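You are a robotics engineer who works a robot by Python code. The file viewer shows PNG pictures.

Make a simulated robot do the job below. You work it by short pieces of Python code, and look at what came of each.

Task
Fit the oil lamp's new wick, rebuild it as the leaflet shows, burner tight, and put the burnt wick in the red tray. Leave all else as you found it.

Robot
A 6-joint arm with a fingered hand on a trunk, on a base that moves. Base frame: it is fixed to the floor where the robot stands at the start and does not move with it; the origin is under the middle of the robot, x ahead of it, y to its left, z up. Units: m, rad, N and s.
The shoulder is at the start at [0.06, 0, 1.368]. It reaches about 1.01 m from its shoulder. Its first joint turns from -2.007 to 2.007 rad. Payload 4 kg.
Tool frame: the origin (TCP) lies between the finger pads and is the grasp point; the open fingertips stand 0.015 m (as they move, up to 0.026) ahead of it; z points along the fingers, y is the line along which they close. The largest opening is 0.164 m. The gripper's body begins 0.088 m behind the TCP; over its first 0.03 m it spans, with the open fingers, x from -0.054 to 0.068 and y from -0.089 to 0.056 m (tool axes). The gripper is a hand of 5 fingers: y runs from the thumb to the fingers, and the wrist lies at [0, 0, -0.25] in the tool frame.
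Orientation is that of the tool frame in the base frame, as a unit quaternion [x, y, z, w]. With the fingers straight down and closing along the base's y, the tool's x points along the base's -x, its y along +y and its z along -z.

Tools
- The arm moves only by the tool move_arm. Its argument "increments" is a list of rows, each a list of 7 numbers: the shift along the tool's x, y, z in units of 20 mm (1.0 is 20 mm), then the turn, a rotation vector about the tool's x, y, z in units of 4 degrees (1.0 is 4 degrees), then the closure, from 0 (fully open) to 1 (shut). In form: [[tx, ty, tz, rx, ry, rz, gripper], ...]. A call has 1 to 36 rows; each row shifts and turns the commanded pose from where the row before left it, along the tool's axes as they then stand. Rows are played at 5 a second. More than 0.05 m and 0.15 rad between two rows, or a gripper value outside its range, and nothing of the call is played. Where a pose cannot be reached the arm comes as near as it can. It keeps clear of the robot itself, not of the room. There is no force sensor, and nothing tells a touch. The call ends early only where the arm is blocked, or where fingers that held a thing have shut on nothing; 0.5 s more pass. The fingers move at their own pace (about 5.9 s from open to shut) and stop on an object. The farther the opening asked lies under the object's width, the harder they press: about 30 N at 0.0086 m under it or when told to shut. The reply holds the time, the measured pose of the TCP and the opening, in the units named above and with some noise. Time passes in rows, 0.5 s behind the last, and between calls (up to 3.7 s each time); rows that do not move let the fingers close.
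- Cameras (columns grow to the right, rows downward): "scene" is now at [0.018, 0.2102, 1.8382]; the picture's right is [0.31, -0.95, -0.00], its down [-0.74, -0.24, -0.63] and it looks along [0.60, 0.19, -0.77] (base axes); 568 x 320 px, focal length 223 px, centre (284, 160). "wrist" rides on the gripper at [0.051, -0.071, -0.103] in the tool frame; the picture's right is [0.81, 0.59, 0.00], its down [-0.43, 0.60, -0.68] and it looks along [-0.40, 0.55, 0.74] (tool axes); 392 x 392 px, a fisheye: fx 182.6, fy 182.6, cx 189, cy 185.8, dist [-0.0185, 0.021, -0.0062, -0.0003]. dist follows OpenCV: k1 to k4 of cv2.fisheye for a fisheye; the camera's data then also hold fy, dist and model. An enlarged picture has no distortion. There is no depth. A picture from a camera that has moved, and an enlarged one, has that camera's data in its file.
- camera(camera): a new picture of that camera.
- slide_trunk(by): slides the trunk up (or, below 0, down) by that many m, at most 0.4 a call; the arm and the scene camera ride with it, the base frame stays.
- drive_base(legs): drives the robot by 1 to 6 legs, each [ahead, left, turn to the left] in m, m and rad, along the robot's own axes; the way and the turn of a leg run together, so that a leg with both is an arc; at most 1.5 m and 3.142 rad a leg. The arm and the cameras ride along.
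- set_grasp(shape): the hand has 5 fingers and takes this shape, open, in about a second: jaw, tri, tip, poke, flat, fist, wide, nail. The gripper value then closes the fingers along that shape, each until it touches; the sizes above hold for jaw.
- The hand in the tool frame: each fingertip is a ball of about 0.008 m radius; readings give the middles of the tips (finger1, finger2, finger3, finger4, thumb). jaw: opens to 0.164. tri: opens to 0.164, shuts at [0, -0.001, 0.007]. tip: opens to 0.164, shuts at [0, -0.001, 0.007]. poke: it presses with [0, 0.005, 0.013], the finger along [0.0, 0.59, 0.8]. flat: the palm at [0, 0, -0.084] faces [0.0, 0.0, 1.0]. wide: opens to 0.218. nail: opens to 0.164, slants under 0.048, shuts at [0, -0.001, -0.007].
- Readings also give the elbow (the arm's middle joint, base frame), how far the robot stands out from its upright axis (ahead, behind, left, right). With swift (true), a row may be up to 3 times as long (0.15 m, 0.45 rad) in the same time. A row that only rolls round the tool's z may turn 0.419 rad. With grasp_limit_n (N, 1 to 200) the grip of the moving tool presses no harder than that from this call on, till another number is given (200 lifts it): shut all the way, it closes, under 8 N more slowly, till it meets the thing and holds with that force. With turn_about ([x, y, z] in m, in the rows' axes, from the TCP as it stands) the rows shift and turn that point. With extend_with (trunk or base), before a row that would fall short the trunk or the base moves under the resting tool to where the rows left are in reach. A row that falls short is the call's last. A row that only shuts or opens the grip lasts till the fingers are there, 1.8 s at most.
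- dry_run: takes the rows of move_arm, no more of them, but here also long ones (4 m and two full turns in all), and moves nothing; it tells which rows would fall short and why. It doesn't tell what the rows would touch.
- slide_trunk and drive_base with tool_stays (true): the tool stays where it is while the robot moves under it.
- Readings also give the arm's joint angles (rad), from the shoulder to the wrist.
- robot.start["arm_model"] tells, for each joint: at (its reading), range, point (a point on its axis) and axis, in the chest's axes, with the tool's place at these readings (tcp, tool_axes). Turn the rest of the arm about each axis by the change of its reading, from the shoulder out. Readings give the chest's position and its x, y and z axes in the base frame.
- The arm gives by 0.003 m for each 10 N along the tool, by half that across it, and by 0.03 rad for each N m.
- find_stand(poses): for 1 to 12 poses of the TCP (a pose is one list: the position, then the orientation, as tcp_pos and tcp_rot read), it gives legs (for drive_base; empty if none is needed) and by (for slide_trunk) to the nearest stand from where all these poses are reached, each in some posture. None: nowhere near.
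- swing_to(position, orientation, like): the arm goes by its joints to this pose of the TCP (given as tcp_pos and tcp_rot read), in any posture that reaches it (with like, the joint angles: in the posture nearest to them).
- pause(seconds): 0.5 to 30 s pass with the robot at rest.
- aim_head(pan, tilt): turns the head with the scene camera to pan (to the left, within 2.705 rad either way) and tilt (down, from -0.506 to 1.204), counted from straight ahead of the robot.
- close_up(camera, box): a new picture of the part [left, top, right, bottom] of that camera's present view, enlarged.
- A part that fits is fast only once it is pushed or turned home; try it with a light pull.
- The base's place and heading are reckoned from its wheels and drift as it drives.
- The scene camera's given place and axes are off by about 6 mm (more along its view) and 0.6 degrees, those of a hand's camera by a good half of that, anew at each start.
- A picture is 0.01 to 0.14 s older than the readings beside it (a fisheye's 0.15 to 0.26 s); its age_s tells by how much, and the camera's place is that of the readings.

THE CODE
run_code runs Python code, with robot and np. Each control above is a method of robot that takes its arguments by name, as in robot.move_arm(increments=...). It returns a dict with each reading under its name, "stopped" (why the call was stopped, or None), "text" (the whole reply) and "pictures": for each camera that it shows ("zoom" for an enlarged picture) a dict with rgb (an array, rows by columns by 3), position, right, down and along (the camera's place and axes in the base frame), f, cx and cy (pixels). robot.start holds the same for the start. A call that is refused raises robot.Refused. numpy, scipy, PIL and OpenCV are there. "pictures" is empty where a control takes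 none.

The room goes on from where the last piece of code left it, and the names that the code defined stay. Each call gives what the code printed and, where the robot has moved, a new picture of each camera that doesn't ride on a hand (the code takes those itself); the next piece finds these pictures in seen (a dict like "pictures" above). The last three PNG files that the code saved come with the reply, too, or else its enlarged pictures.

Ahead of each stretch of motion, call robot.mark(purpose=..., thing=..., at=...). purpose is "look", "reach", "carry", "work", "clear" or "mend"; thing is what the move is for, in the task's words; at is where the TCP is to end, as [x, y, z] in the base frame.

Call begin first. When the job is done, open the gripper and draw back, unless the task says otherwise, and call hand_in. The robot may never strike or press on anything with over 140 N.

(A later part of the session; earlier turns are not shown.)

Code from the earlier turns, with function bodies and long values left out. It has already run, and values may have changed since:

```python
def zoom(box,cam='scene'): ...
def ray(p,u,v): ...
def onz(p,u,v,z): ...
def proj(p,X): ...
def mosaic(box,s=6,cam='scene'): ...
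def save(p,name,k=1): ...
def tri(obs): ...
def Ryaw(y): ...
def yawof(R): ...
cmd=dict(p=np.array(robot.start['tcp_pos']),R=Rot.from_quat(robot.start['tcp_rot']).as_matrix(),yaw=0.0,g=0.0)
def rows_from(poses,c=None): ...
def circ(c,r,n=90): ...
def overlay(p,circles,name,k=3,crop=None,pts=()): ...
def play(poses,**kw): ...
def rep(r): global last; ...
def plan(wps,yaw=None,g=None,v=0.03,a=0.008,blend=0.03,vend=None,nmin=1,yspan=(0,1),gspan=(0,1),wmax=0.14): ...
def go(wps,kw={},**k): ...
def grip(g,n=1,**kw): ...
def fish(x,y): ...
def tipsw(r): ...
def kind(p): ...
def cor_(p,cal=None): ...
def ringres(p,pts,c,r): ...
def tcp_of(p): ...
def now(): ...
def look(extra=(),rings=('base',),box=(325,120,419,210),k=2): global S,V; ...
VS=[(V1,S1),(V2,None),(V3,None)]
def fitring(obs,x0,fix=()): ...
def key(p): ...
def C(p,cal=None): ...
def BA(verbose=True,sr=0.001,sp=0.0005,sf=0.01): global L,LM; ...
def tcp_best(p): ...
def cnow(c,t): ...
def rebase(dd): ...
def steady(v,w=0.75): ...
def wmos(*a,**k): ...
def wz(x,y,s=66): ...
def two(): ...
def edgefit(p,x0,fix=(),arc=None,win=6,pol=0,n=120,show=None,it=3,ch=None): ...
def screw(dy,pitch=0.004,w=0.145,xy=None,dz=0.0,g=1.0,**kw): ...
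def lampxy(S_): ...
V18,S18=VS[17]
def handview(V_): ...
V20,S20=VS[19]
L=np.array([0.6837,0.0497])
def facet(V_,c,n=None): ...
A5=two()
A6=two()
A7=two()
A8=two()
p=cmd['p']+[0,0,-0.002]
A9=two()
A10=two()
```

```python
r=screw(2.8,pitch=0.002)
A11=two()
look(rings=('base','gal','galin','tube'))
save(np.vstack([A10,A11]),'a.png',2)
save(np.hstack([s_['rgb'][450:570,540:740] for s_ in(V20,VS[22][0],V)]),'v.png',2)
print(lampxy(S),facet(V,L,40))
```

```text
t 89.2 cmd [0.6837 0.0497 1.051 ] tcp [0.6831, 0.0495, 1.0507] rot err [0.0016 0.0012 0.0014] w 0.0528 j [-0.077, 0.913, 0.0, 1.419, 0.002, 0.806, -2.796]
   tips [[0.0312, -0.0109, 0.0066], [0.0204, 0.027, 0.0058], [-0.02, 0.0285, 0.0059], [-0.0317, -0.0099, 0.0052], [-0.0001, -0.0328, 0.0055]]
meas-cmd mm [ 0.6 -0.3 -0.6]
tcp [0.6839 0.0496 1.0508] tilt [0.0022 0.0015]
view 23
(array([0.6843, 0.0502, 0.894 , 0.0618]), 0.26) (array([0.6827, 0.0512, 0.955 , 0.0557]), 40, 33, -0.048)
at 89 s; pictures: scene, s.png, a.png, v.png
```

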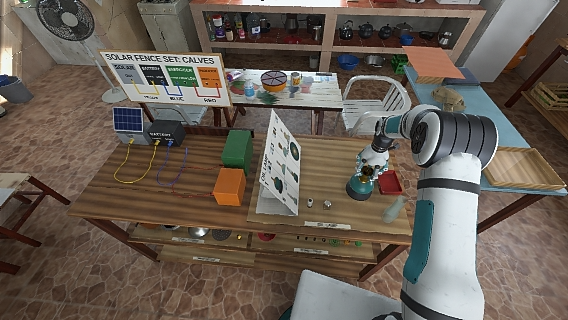

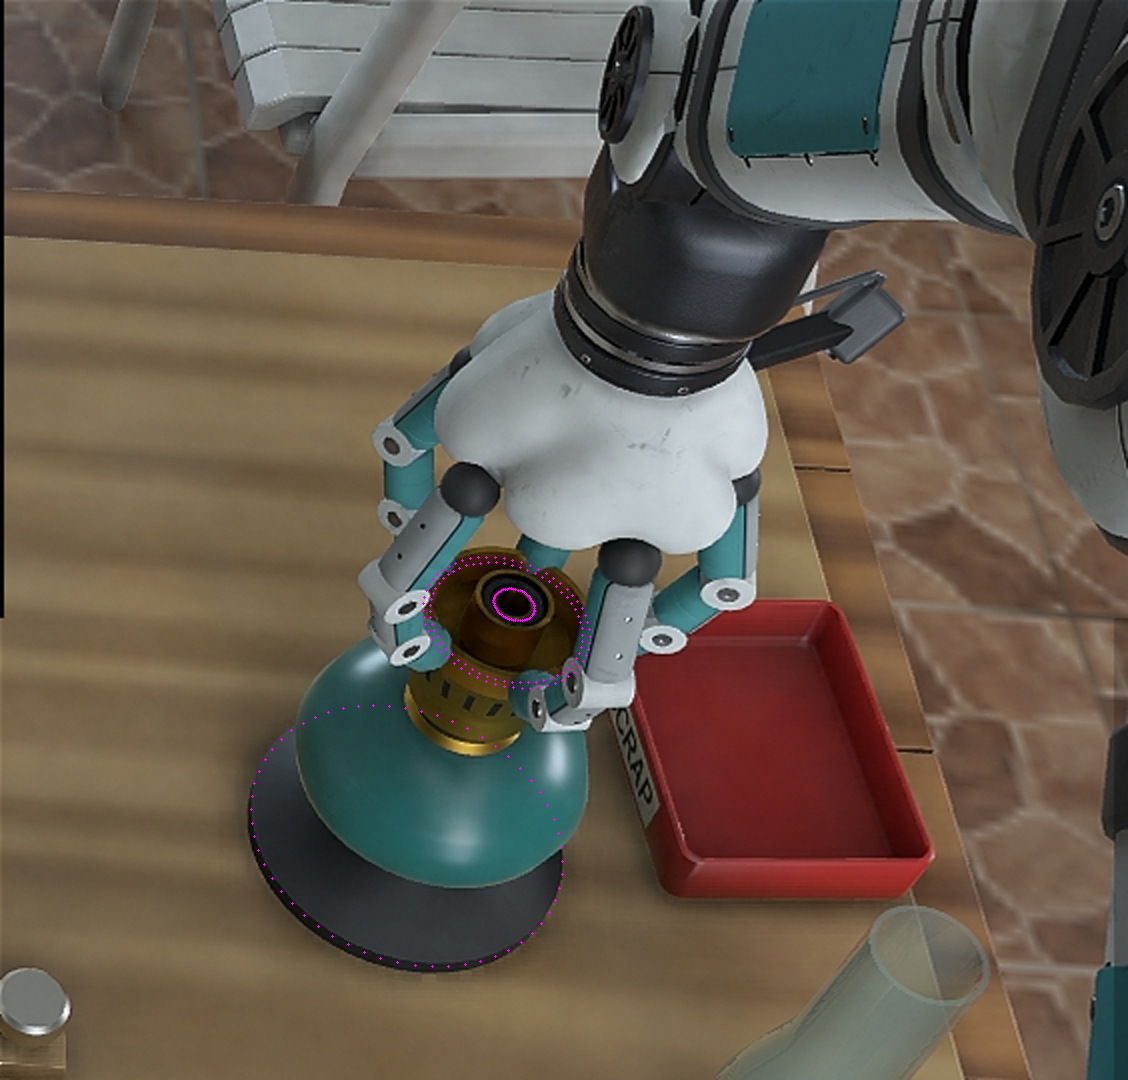

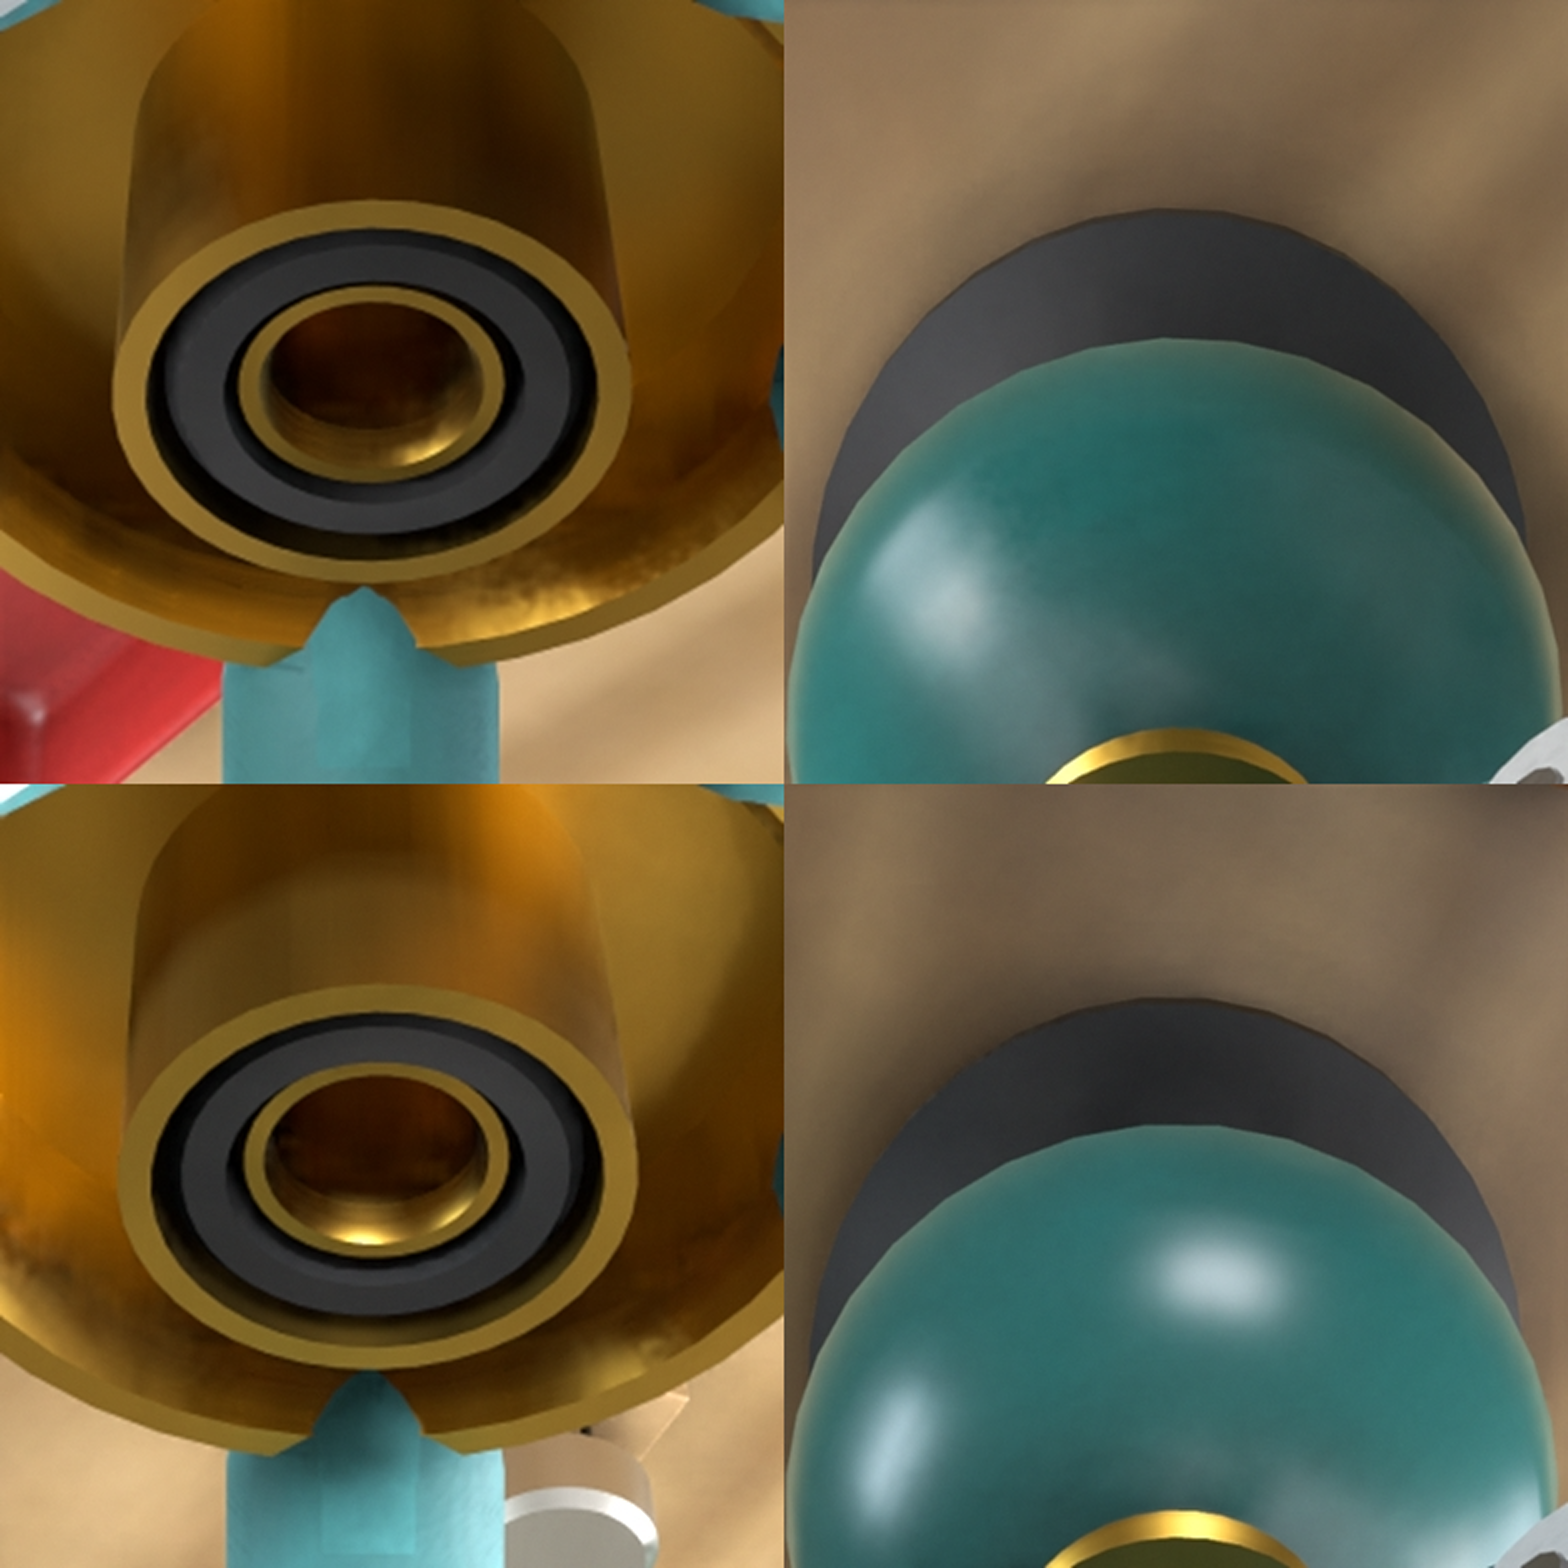

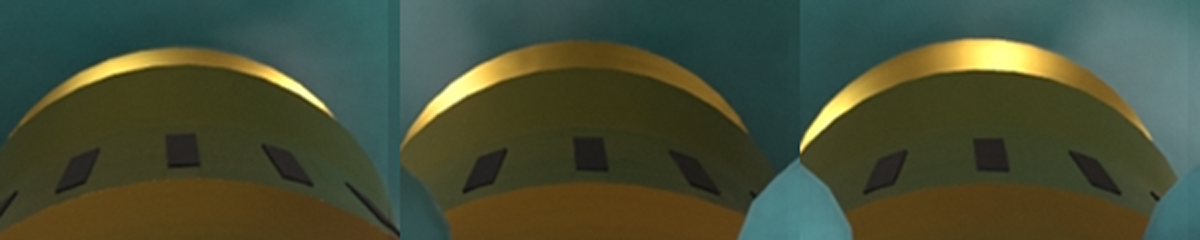

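```python
r=go([cmd['p']+[0,0,0.0025]],v=0.00125,a=0.00125)
A12=two()
look(rings=('base','gal','galin','tube'))
save(np.vstack([A11,A12]),'a.png',2)
save(np.hstack([s_['rgb'][450:570,540:740] for s_ in(V20,VS[23][0],V)]),'v.png',2)
import os;os.remove('s.png')
```

```text
t 90.1 cmd [0.6837 0.0497 1.0535] tcp [0.6844, 0.0498, 1.0512] rot err [-0.0016 -0.0012 -0.0002] w 0.0528 j [-0.079, 0.908, 0.0, 1.424, -0.002, 0.805, -2.791]
   tips [[0.0312, -0.0109, 0.0066], [0.0204, 0.027, 0.0058], [-0.02, 0.0285, 0.0059], [-0.0317, -0.0099, 0.0052], [-0.0001, -0.0328, 0.0055]]
meas-cmd mm [ 0.9  0.1 -2.3]
tcp [0.6846 0.0498 1.0512] tilt [ 0.0011 -0.0023]
view 24
at 90 s; pictures: scene, a.png, v.png
```

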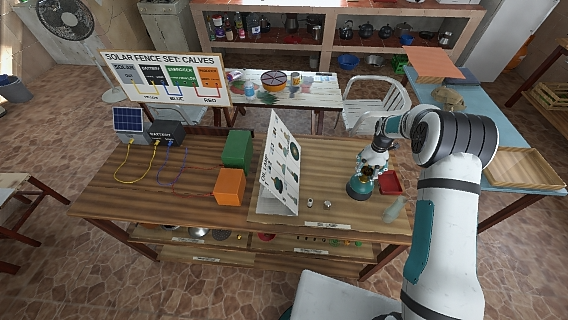

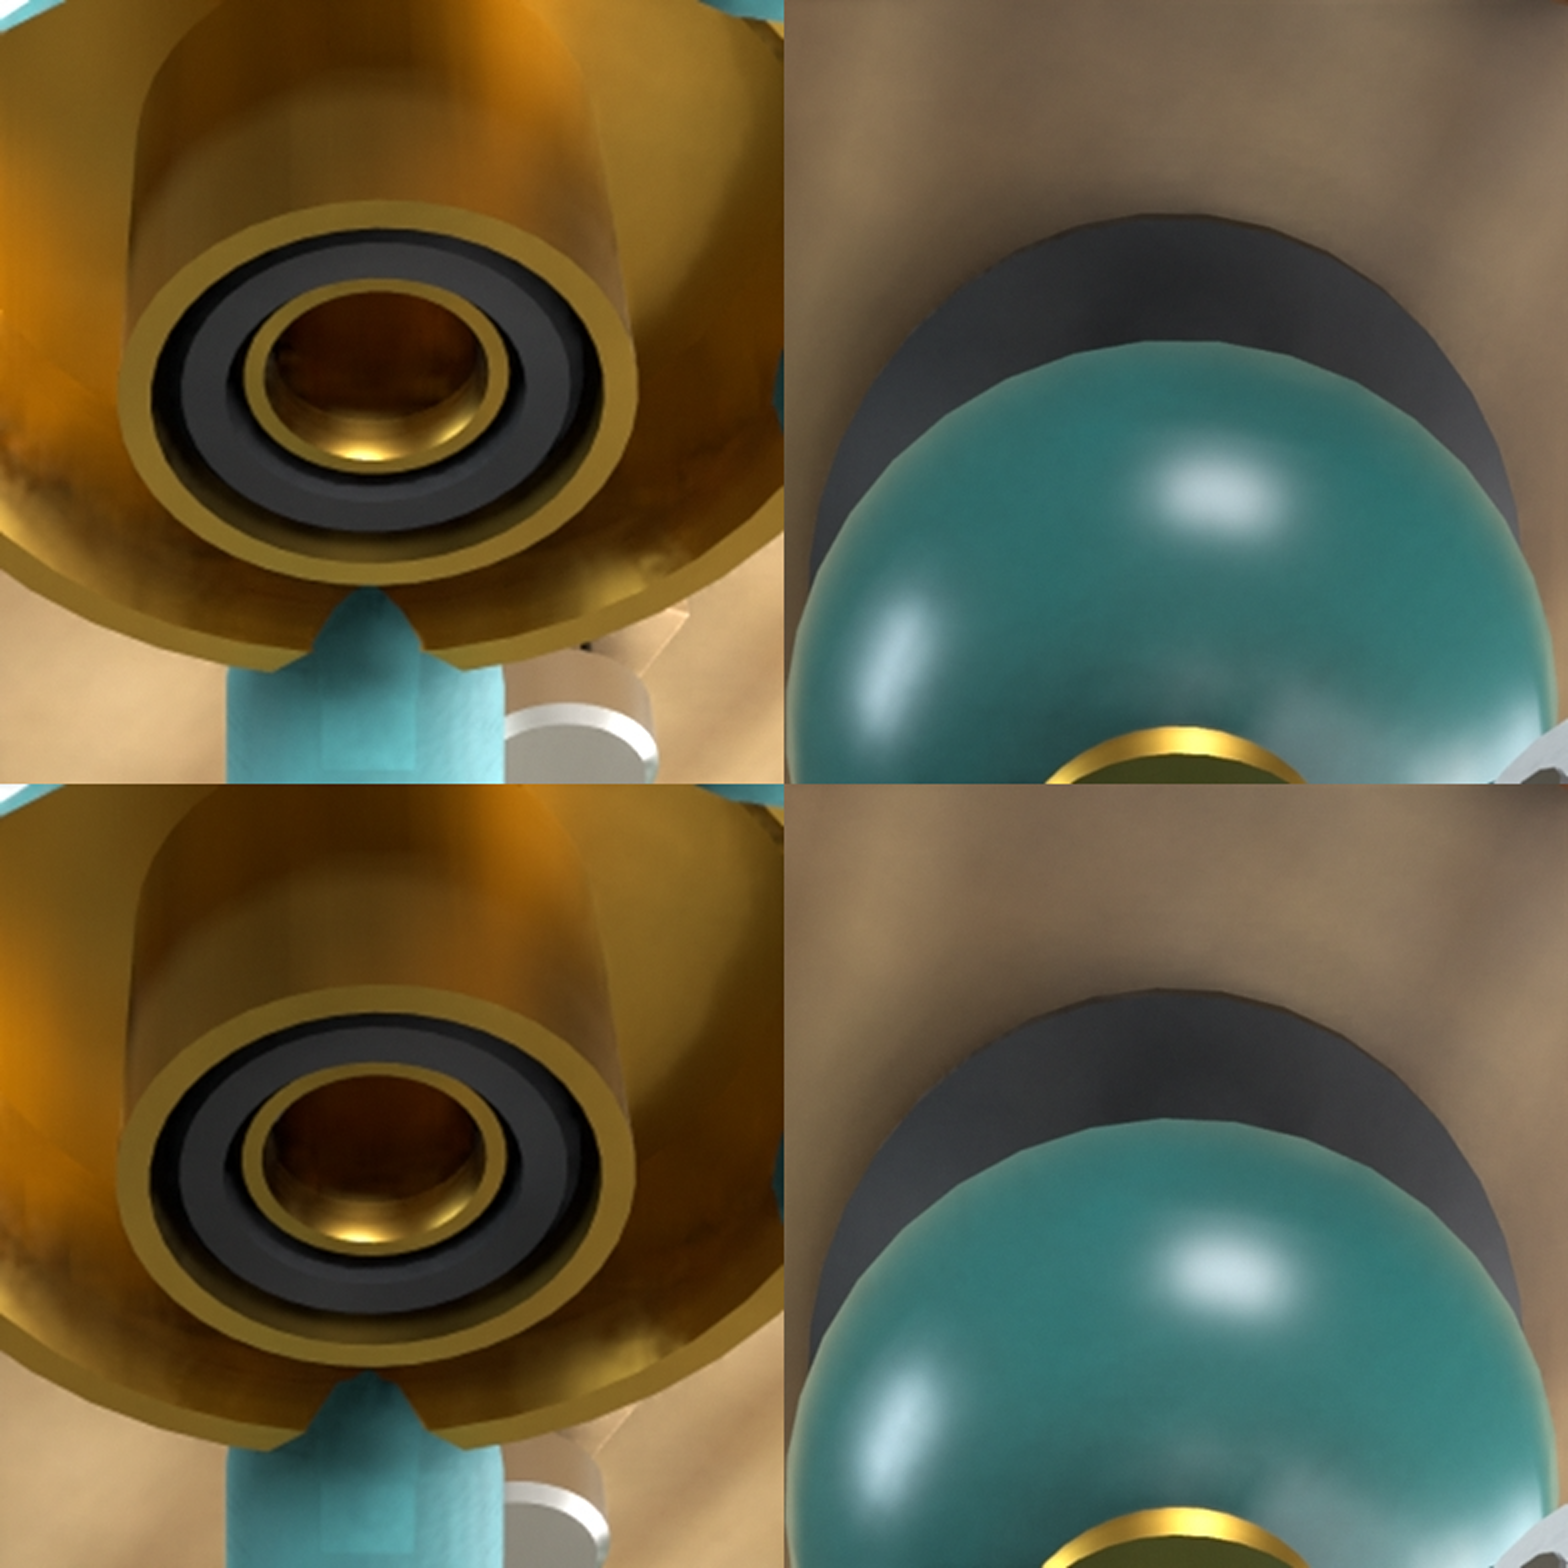

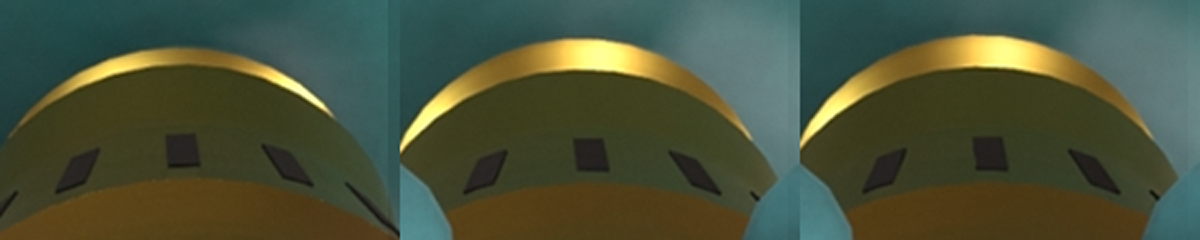

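```python
p=cmd['p']+[0,0,-0.005]
r=play([(p,cmd['yaw'],1.0),(p,cmd['yaw'],0.55)])
m1=np.array(r['tcp_pos'])
r=screw(-5.55,pitch=0,w=0.41,g=0.55)
m=(m1+np.array(r['tcp_pos'])+now())/3;print(m-cmd['p']);rebase(m-cmd['p'])
p=np.array([*L,1.0497])
r=play([(p,cmd['yaw'],0.56),(p,cmd['yaw'],1.0),(p,cmd['yaw'],1.0)],grasp_limit_n=22)
A13=two()
r=screw(3.0,pitch=0.002,dz=0.0015)
A14=two()
look(rings=('base','gal','galin','tube'));os.remove('s.png')
save(np.vstack([A13,A14]),'a.png',2)
save(np.hstack([s_['rgb'][450:570,540:740] for s_ in(V20,VS[24][0],V)]),'v.png',2)
print(lampxy(S),facet(V,L,40))
```

```text
t 92.6 cmd [0.6837 0.0497 1.0485] tcp [0.6862, 0.0504, 1.0493] rot err [ 0.0044  0.0008 -0.003 ] w 0.0734 j [-0.079, 0.92, 0.0, 1.41, 0.003, 0.812, -2.793]
   tips [[0.043, -0.0149, 0.0058], [0.0272, 0.0357, 0.0067], [-0.0263, 0.0364, 0.007], [-0.0432, -0.0143, 0.0056], [-0.0004, -0.0453, 0.008]]
t 96.0 cmd [0.6837 0.0497 1.0485] tcp [0.6831, 0.0502, 1.0486] rot err [-0.0028 -0.0006 -0.006 ] w 0.0734 j [-0.079, 0.918, 0.0, 1.414, -0.003, 0.808, 2.768]
   tips [[0.043, -0.0149, 0.0058], [0.0272, 0.0357, 0.0067], [-0.0263, 0.0364, 0.007], [-0.0432, -0.0143, 0.0056], [-0.0004, -0.0453, 0.008]]
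[0.0007 0.0005 0.0007]
t 98.0 cmd [0.6837 0.0497 1.0497] tcp [0.6837, 0.0477, 1.0489] rot err [-0.0045  0.0004 -0.0016] w 0.0533 j [-0.079, 0.916, 0.0, 1.417, -0.005, 0.808, 2.763]
   tips [[0.0323, -0.011, 0.0056], [0.0201, 0.0273, 0.0062], [-0.0195, 0.026, 0.006], [-0.0319, -0.011, 0.006], [0.0005, -0.0334, 0.0064]]
t 102.8 cmd [0.6837 0.0497 1.0522] tcp [0.6837, 0.0497, 1.0505] rot err [ 0.0005 -0.0028  0.003 ] w 0.0528 j [-0.077, 0.911, 0.0, 1.422, 0.003, 0.801, -0.248]
   tips [[0.0317, -0.0099, 0.006], [0.0192, 0.0267, 0.0063], [-0.02, 0.0266, 0.0061], [-0.0317, -0.0098, 0.0058], [0.0002, -0.0327, 0.0054]]
meas-cmd mm [ 0.2 -0.2 -2.1]
tcp [0.6839 0.0495 1.05  ] tilt [0.0024 0.0022]
view 25
(array([0.6841, 0.0502, 0.894 , 0.0618]), 0.45) (array([0.685 , 0.0492, 0.955 , 0.0557]), 40, 34, -0.047)
at 103 s; pictures: scene, a.png, v.png
```

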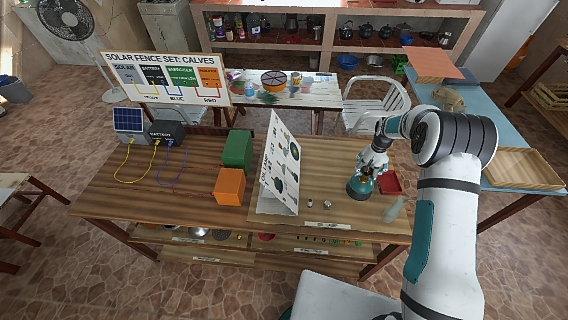

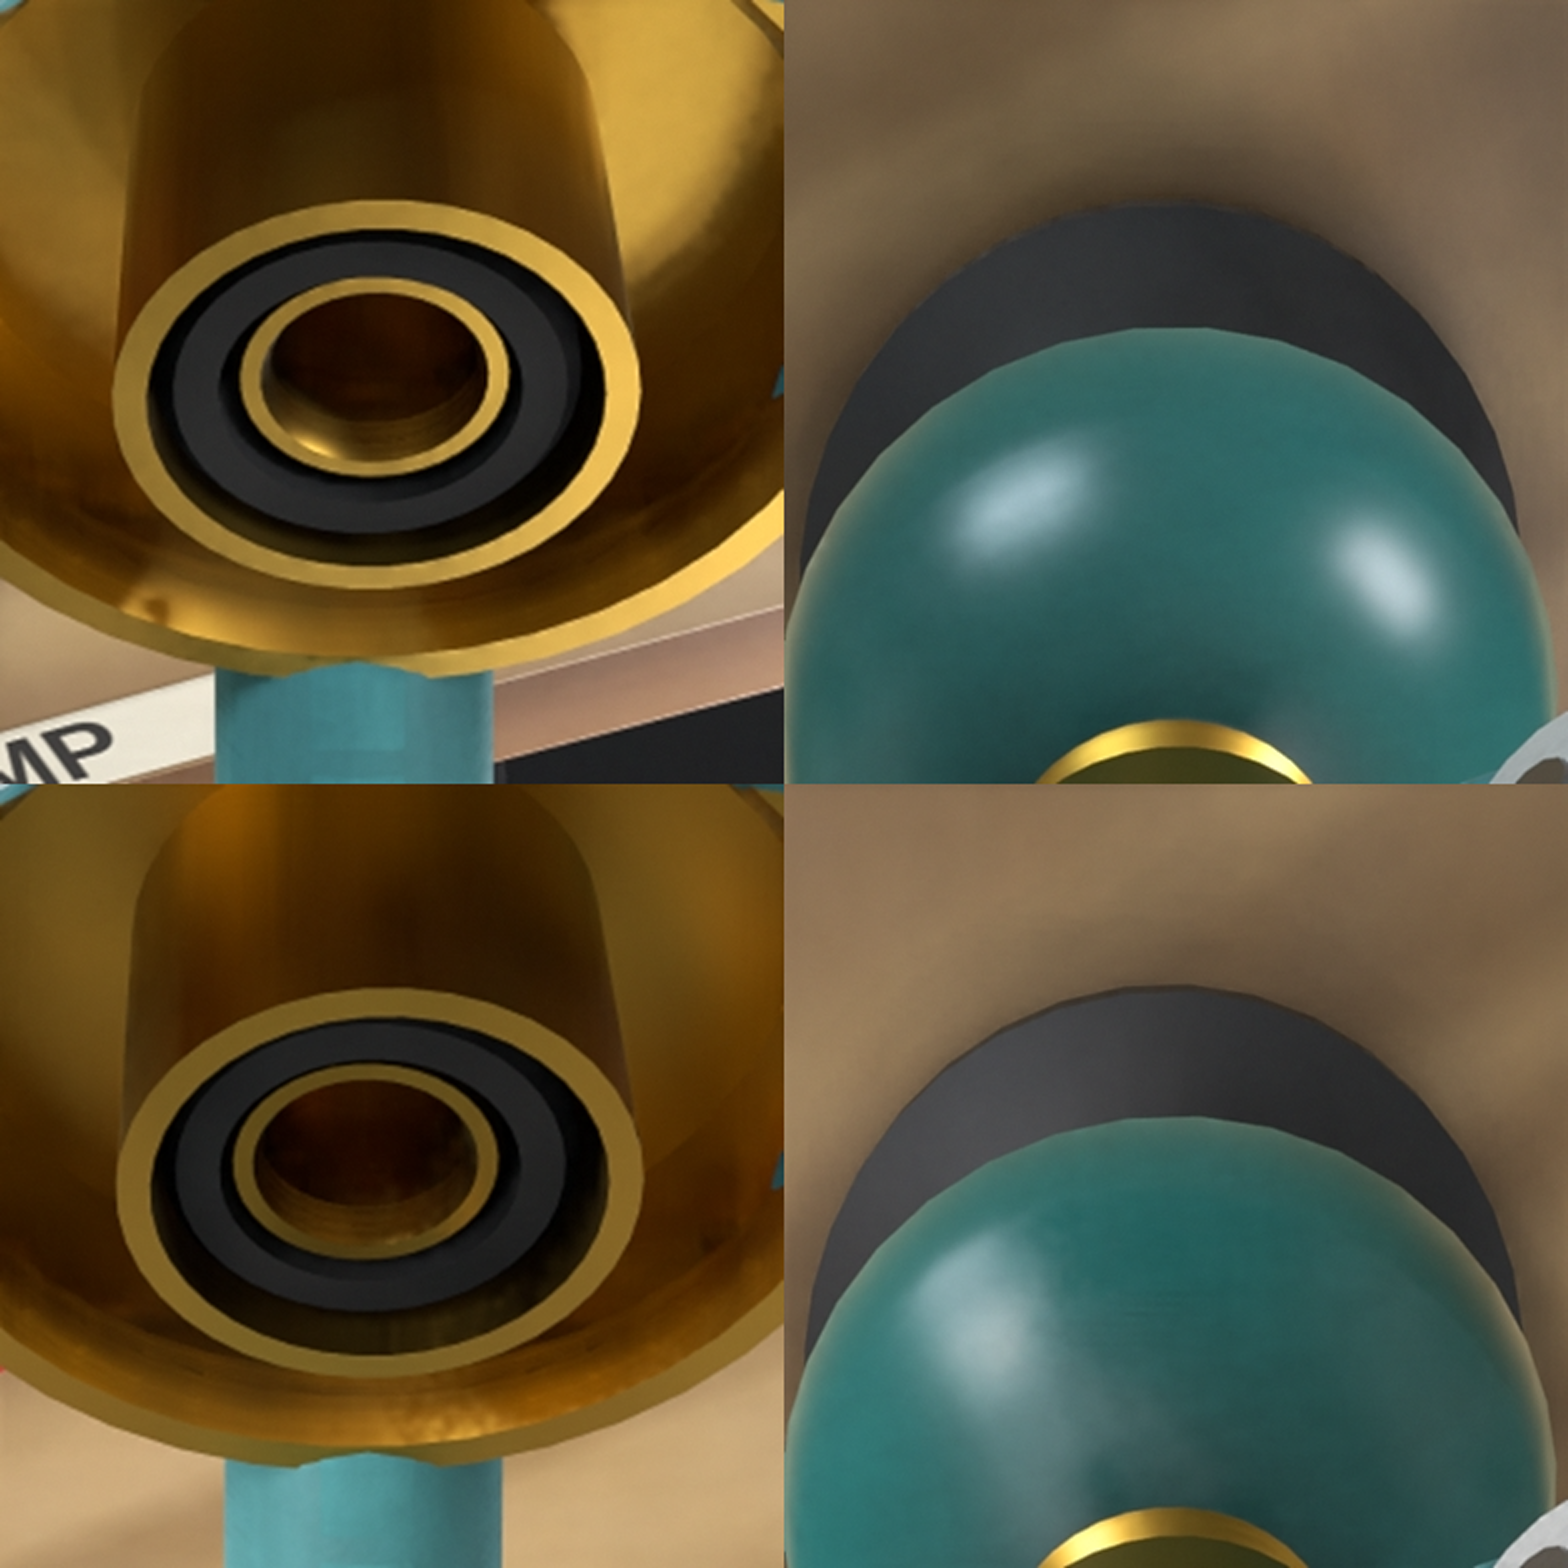

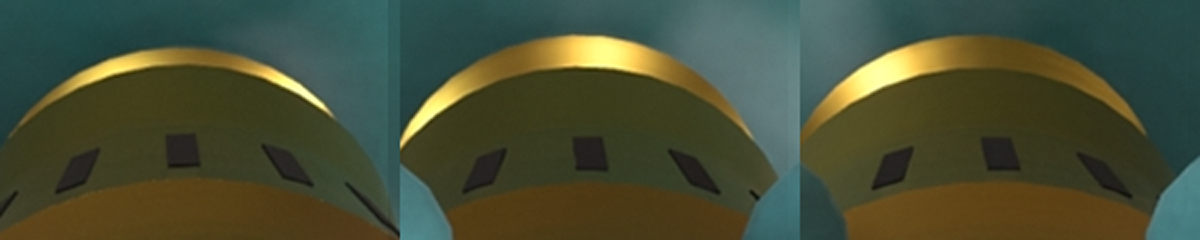

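```python
V26,S26=VS[25]
r=go([cmd['p']+[0,0,0.003]],v=0.001,a=0.001)
A15=two()
look(rings=('base','gal','galin','tube'));os.remove('s.png')
save(np.vstack([A14,A15]),'a.png',2)
save(np.hstack([s_['rgb'][450:570,540:740] for s_ in(V20,V26,V)]),'v.png',2)
```

```text
t 104.0 cmd [0.6837 0.0497 1.0552] tcp [0.6834, 0.0493, 1.0544] rot err [ 0.0016 -0.0012  0.0002] w 0.0528 j [-0.077, 0.906, 0.0, 1.422, 0.005, 0.81, -0.248]
   tips [[0.0317, -0.0099, 0.006], [0.0192, 0.0267, 0.0063], [-0.02, 0.0266, 0.0061], [-0.0317, -0.0098, 0.0058], [0.0002, -0.0327, 0.0054]]
meas-cmd mm [ 0.1 -0.4 -1.1]
tcp [0.6837 0.0496 1.0548] tilt [0.0025 0.003 ]
view 26
at 104 s; pictures: scene, a.png, v.png
```

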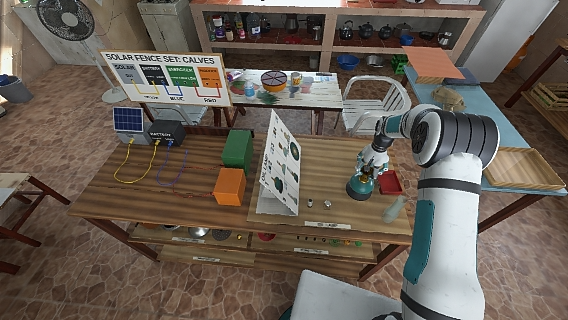

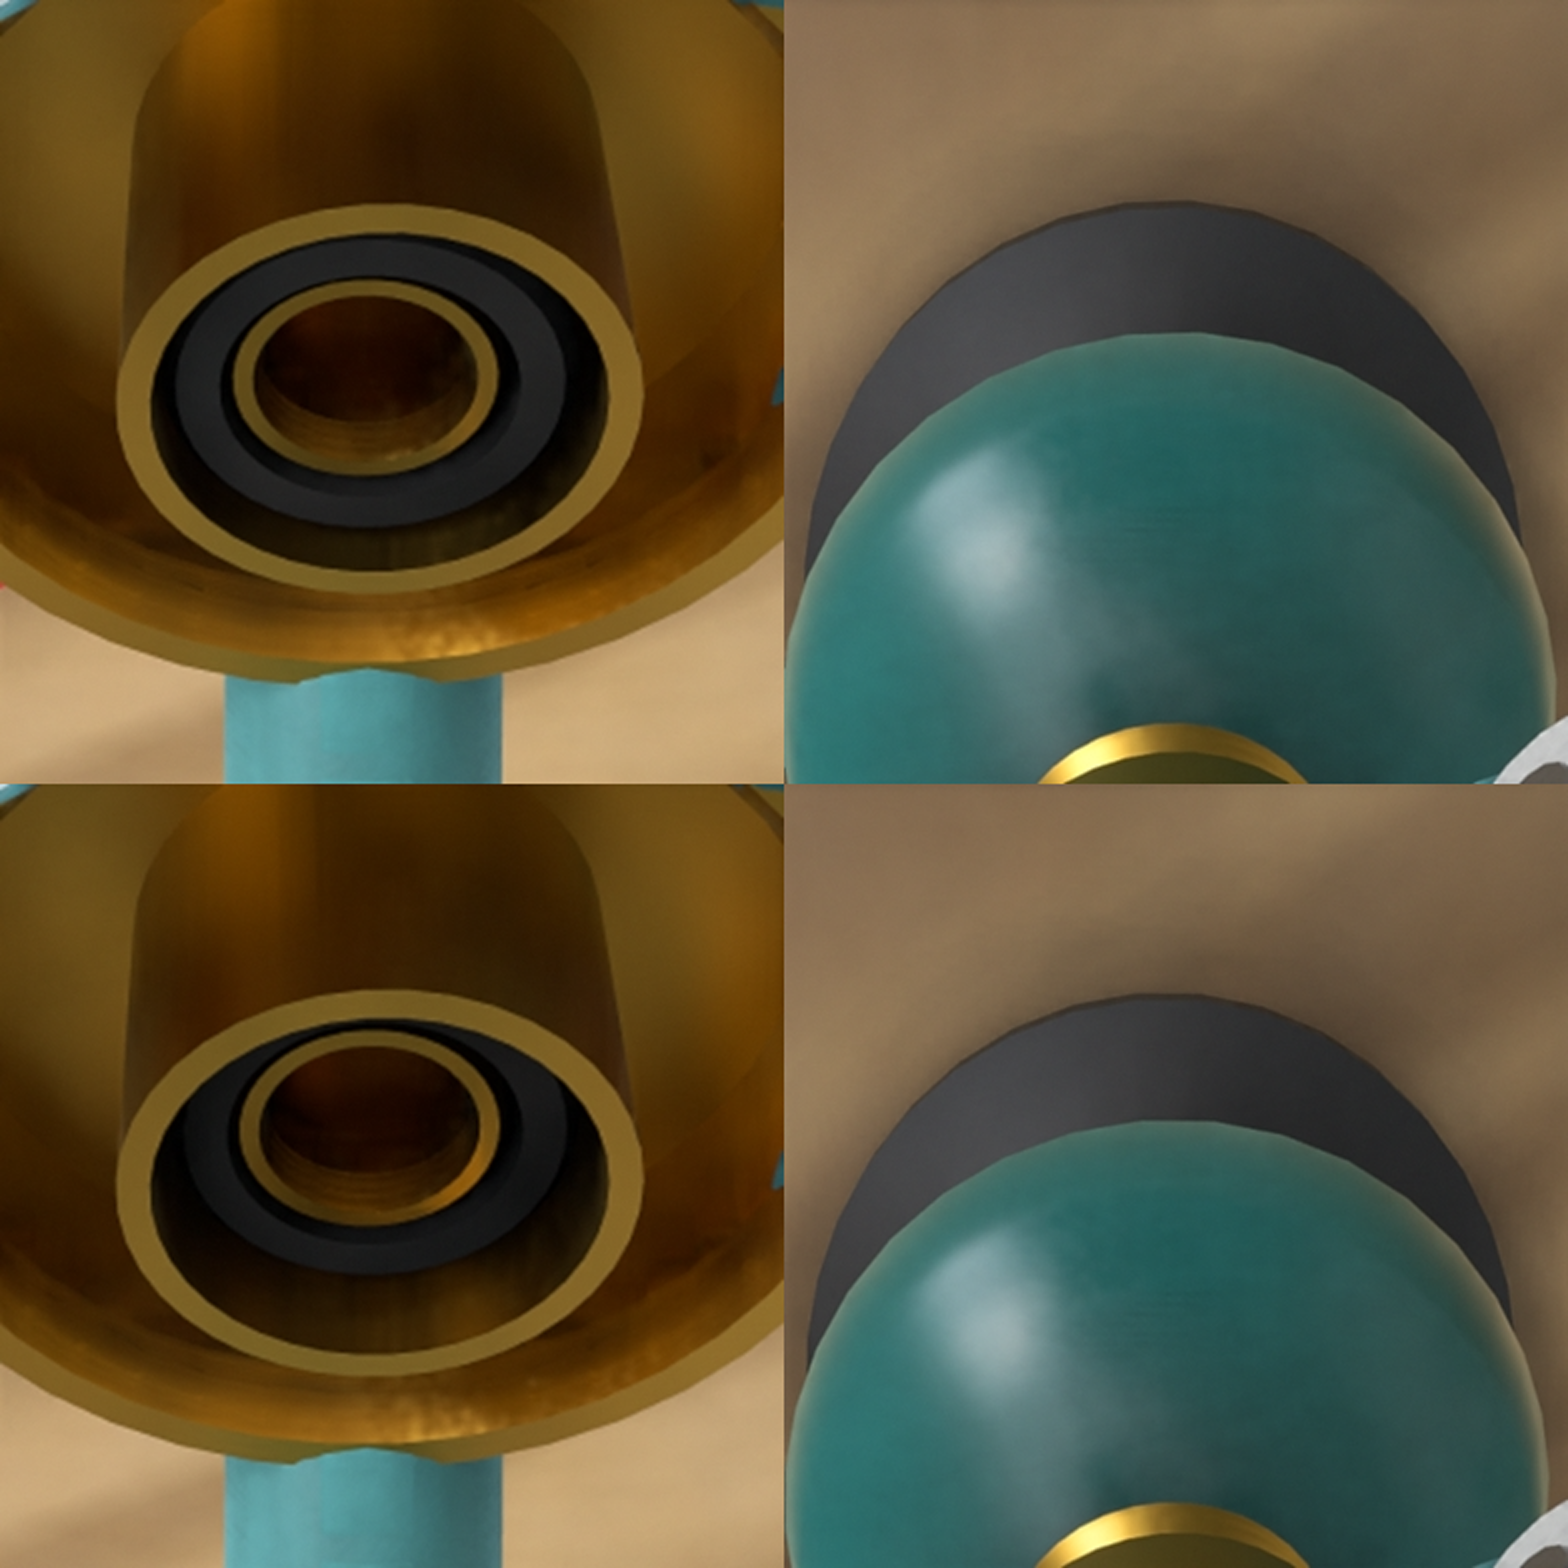

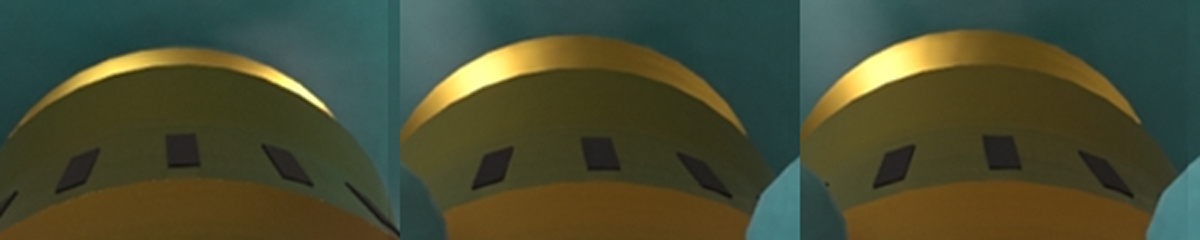

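```python
_plan=plan
def plan(*a,settle=True,**k):
    ps=_plan(*a,**k)
    if settle and len(ps)>1:
        (q0,y0,g0),(q1,y1,g1)=ps[-2],ps[-1]
        ps=ps[:-1]+[(q0+0.93*(q1-q0),y0+0.93*(y1-y0),g1),(q1,y1,g1)]
    return ps
robot.mark(purpose='carry',thing='burner',at=[0.675,0.22,0.951])
r=go([[*L,1.13]],v=0.009,a=0.003)
look(rings=('base','tube'))
```

```text
t 106.5 cmd [0.6837 0.0497 1.13  ] tcp [0.6853, 0.0495, 1.1287] rot err [ 0.0016 -0.0012 -0.0042] w 0.0528 j [-0.077, 0.78, 0.0, 1.433, 0.005, 0.925, -0.246]
   tips [[0.0317, -0.0099, 0.006], [0.0192, 0.0267, 0.0063], [-0.0201, 0.0268, 0.0056], [-0.0317, -0.0098, 0.0058], [0.0003, -0.0339, 0.0057]]
meas-cmd mm [ 0.6  0.5 -1.2]
tcp [0.6839 0.0499 1.1297] tilt [0.0003 0.0018]
view 27
at 107 s; pictures: scene, v.png, s.png
```

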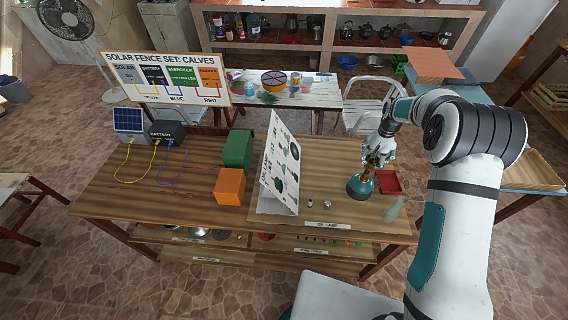

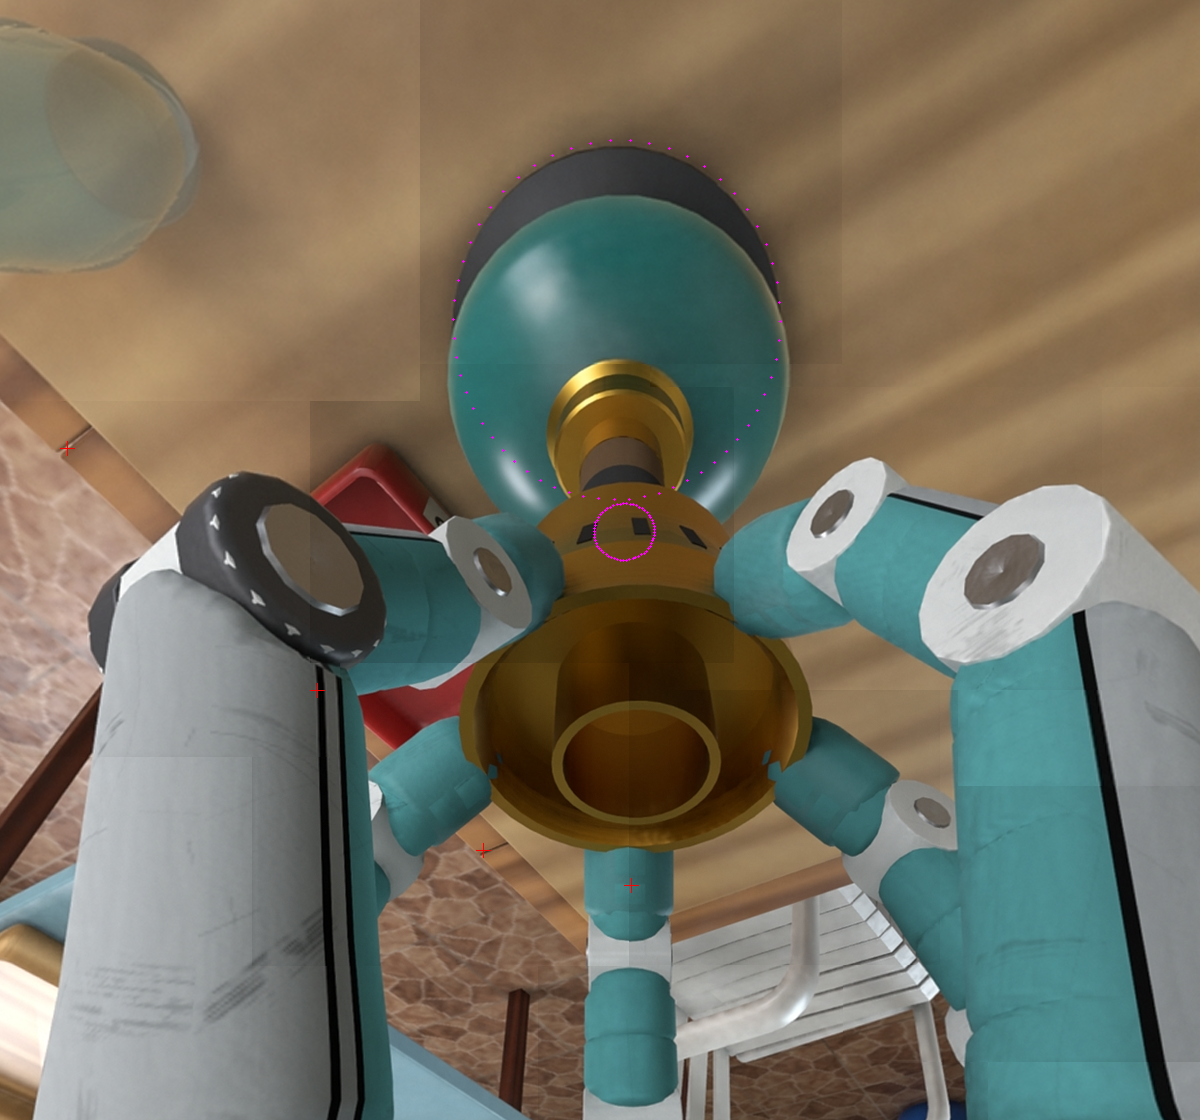

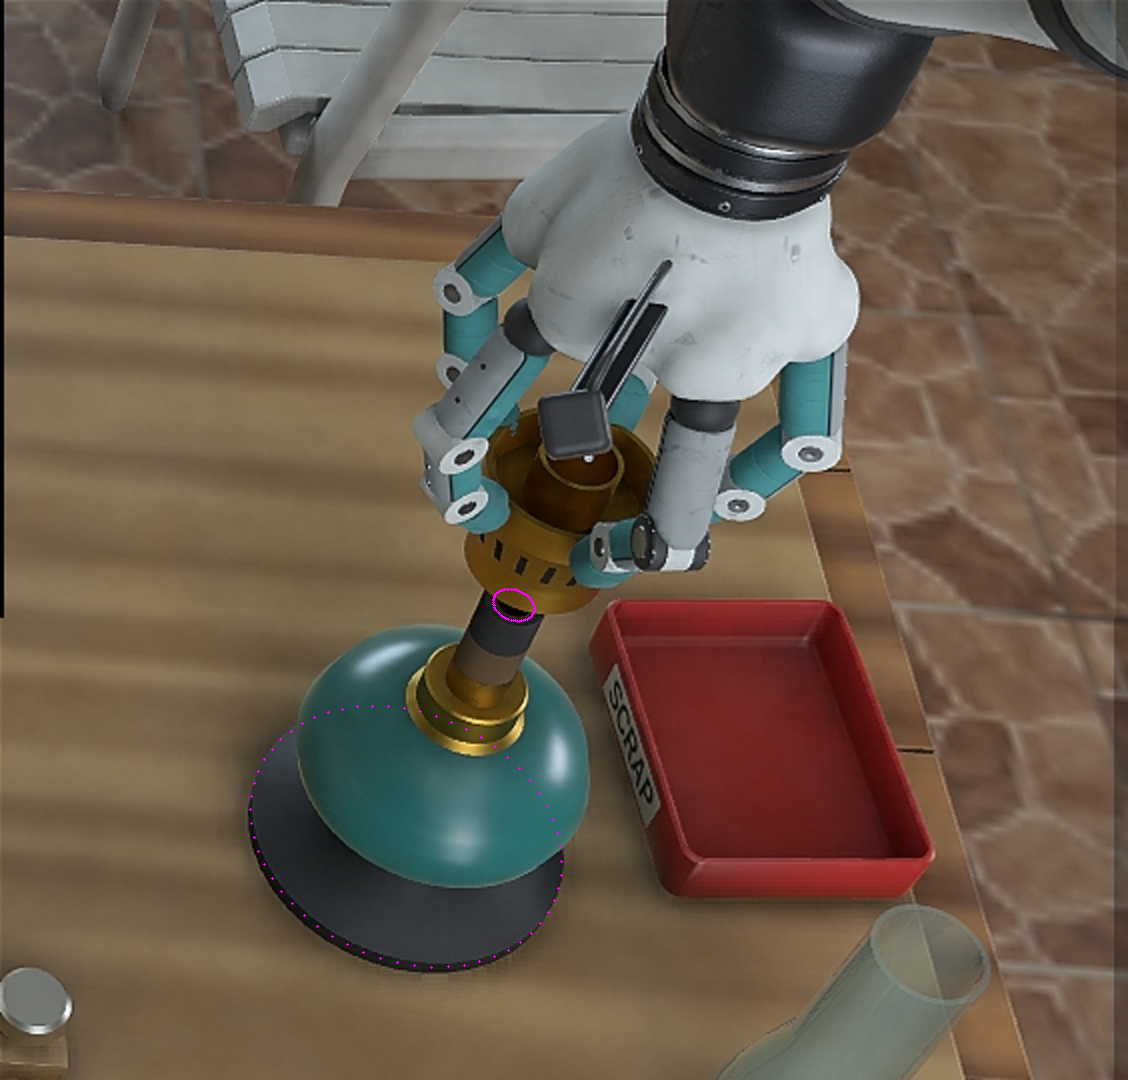

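```python
V28,S28=VS[27]
save(S28['rgb'][240:390,180:330],'a.png',7)
rebase([0.0004,0,-0.0011])
bb=edgefit(S28,[*L,1.0735,0.0225],fix=(0,1),arc=[(-85,40)],win=4)[:2];print(bb)
BU=np.array([0.675,0.22])
r=go([[*cmd['p'][:2],1.137],[0.677,0.17,1.125],[*BU,1.04],[*BU,0.958]],yaw=-0.5,v=0.028,a=0.006,blend=[0.008,0.05,0.05],yspan=(0.03,0.9))
look(rings=('base','tube'),box=(290,135,384,215))
```

```text
(array([0.6837, 0.0497, 1.0823, 0.0244]), 0.68)
t 110.0 cmd [0.675 0.22  0.958] tcp [0.6733, 0.2199, 0.9587] rot err [-0.0024 -0.0014 -0.003 ] w 0.0528 j [-0.342, 1.162, 0.0, 1.211, -0.002, 0.768, -0.724]
   tips [[0.0317, -0.0099, 0.006], [0.0192, 0.0267, 0.0063], [-0.0186, 0.0268, 0.0052], [-0.0317, -0.0098, 0.0058], [0.0003, -0.0339, 0.0057]]
meas-cmd mm [-1.7  0.3 -0.1]
tcp [0.6745 0.2201 0.958 ] tilt [-0.0008 -0.0038]
view 28
at 110 s; pictures: scene, a.png, v.png, s.png
```

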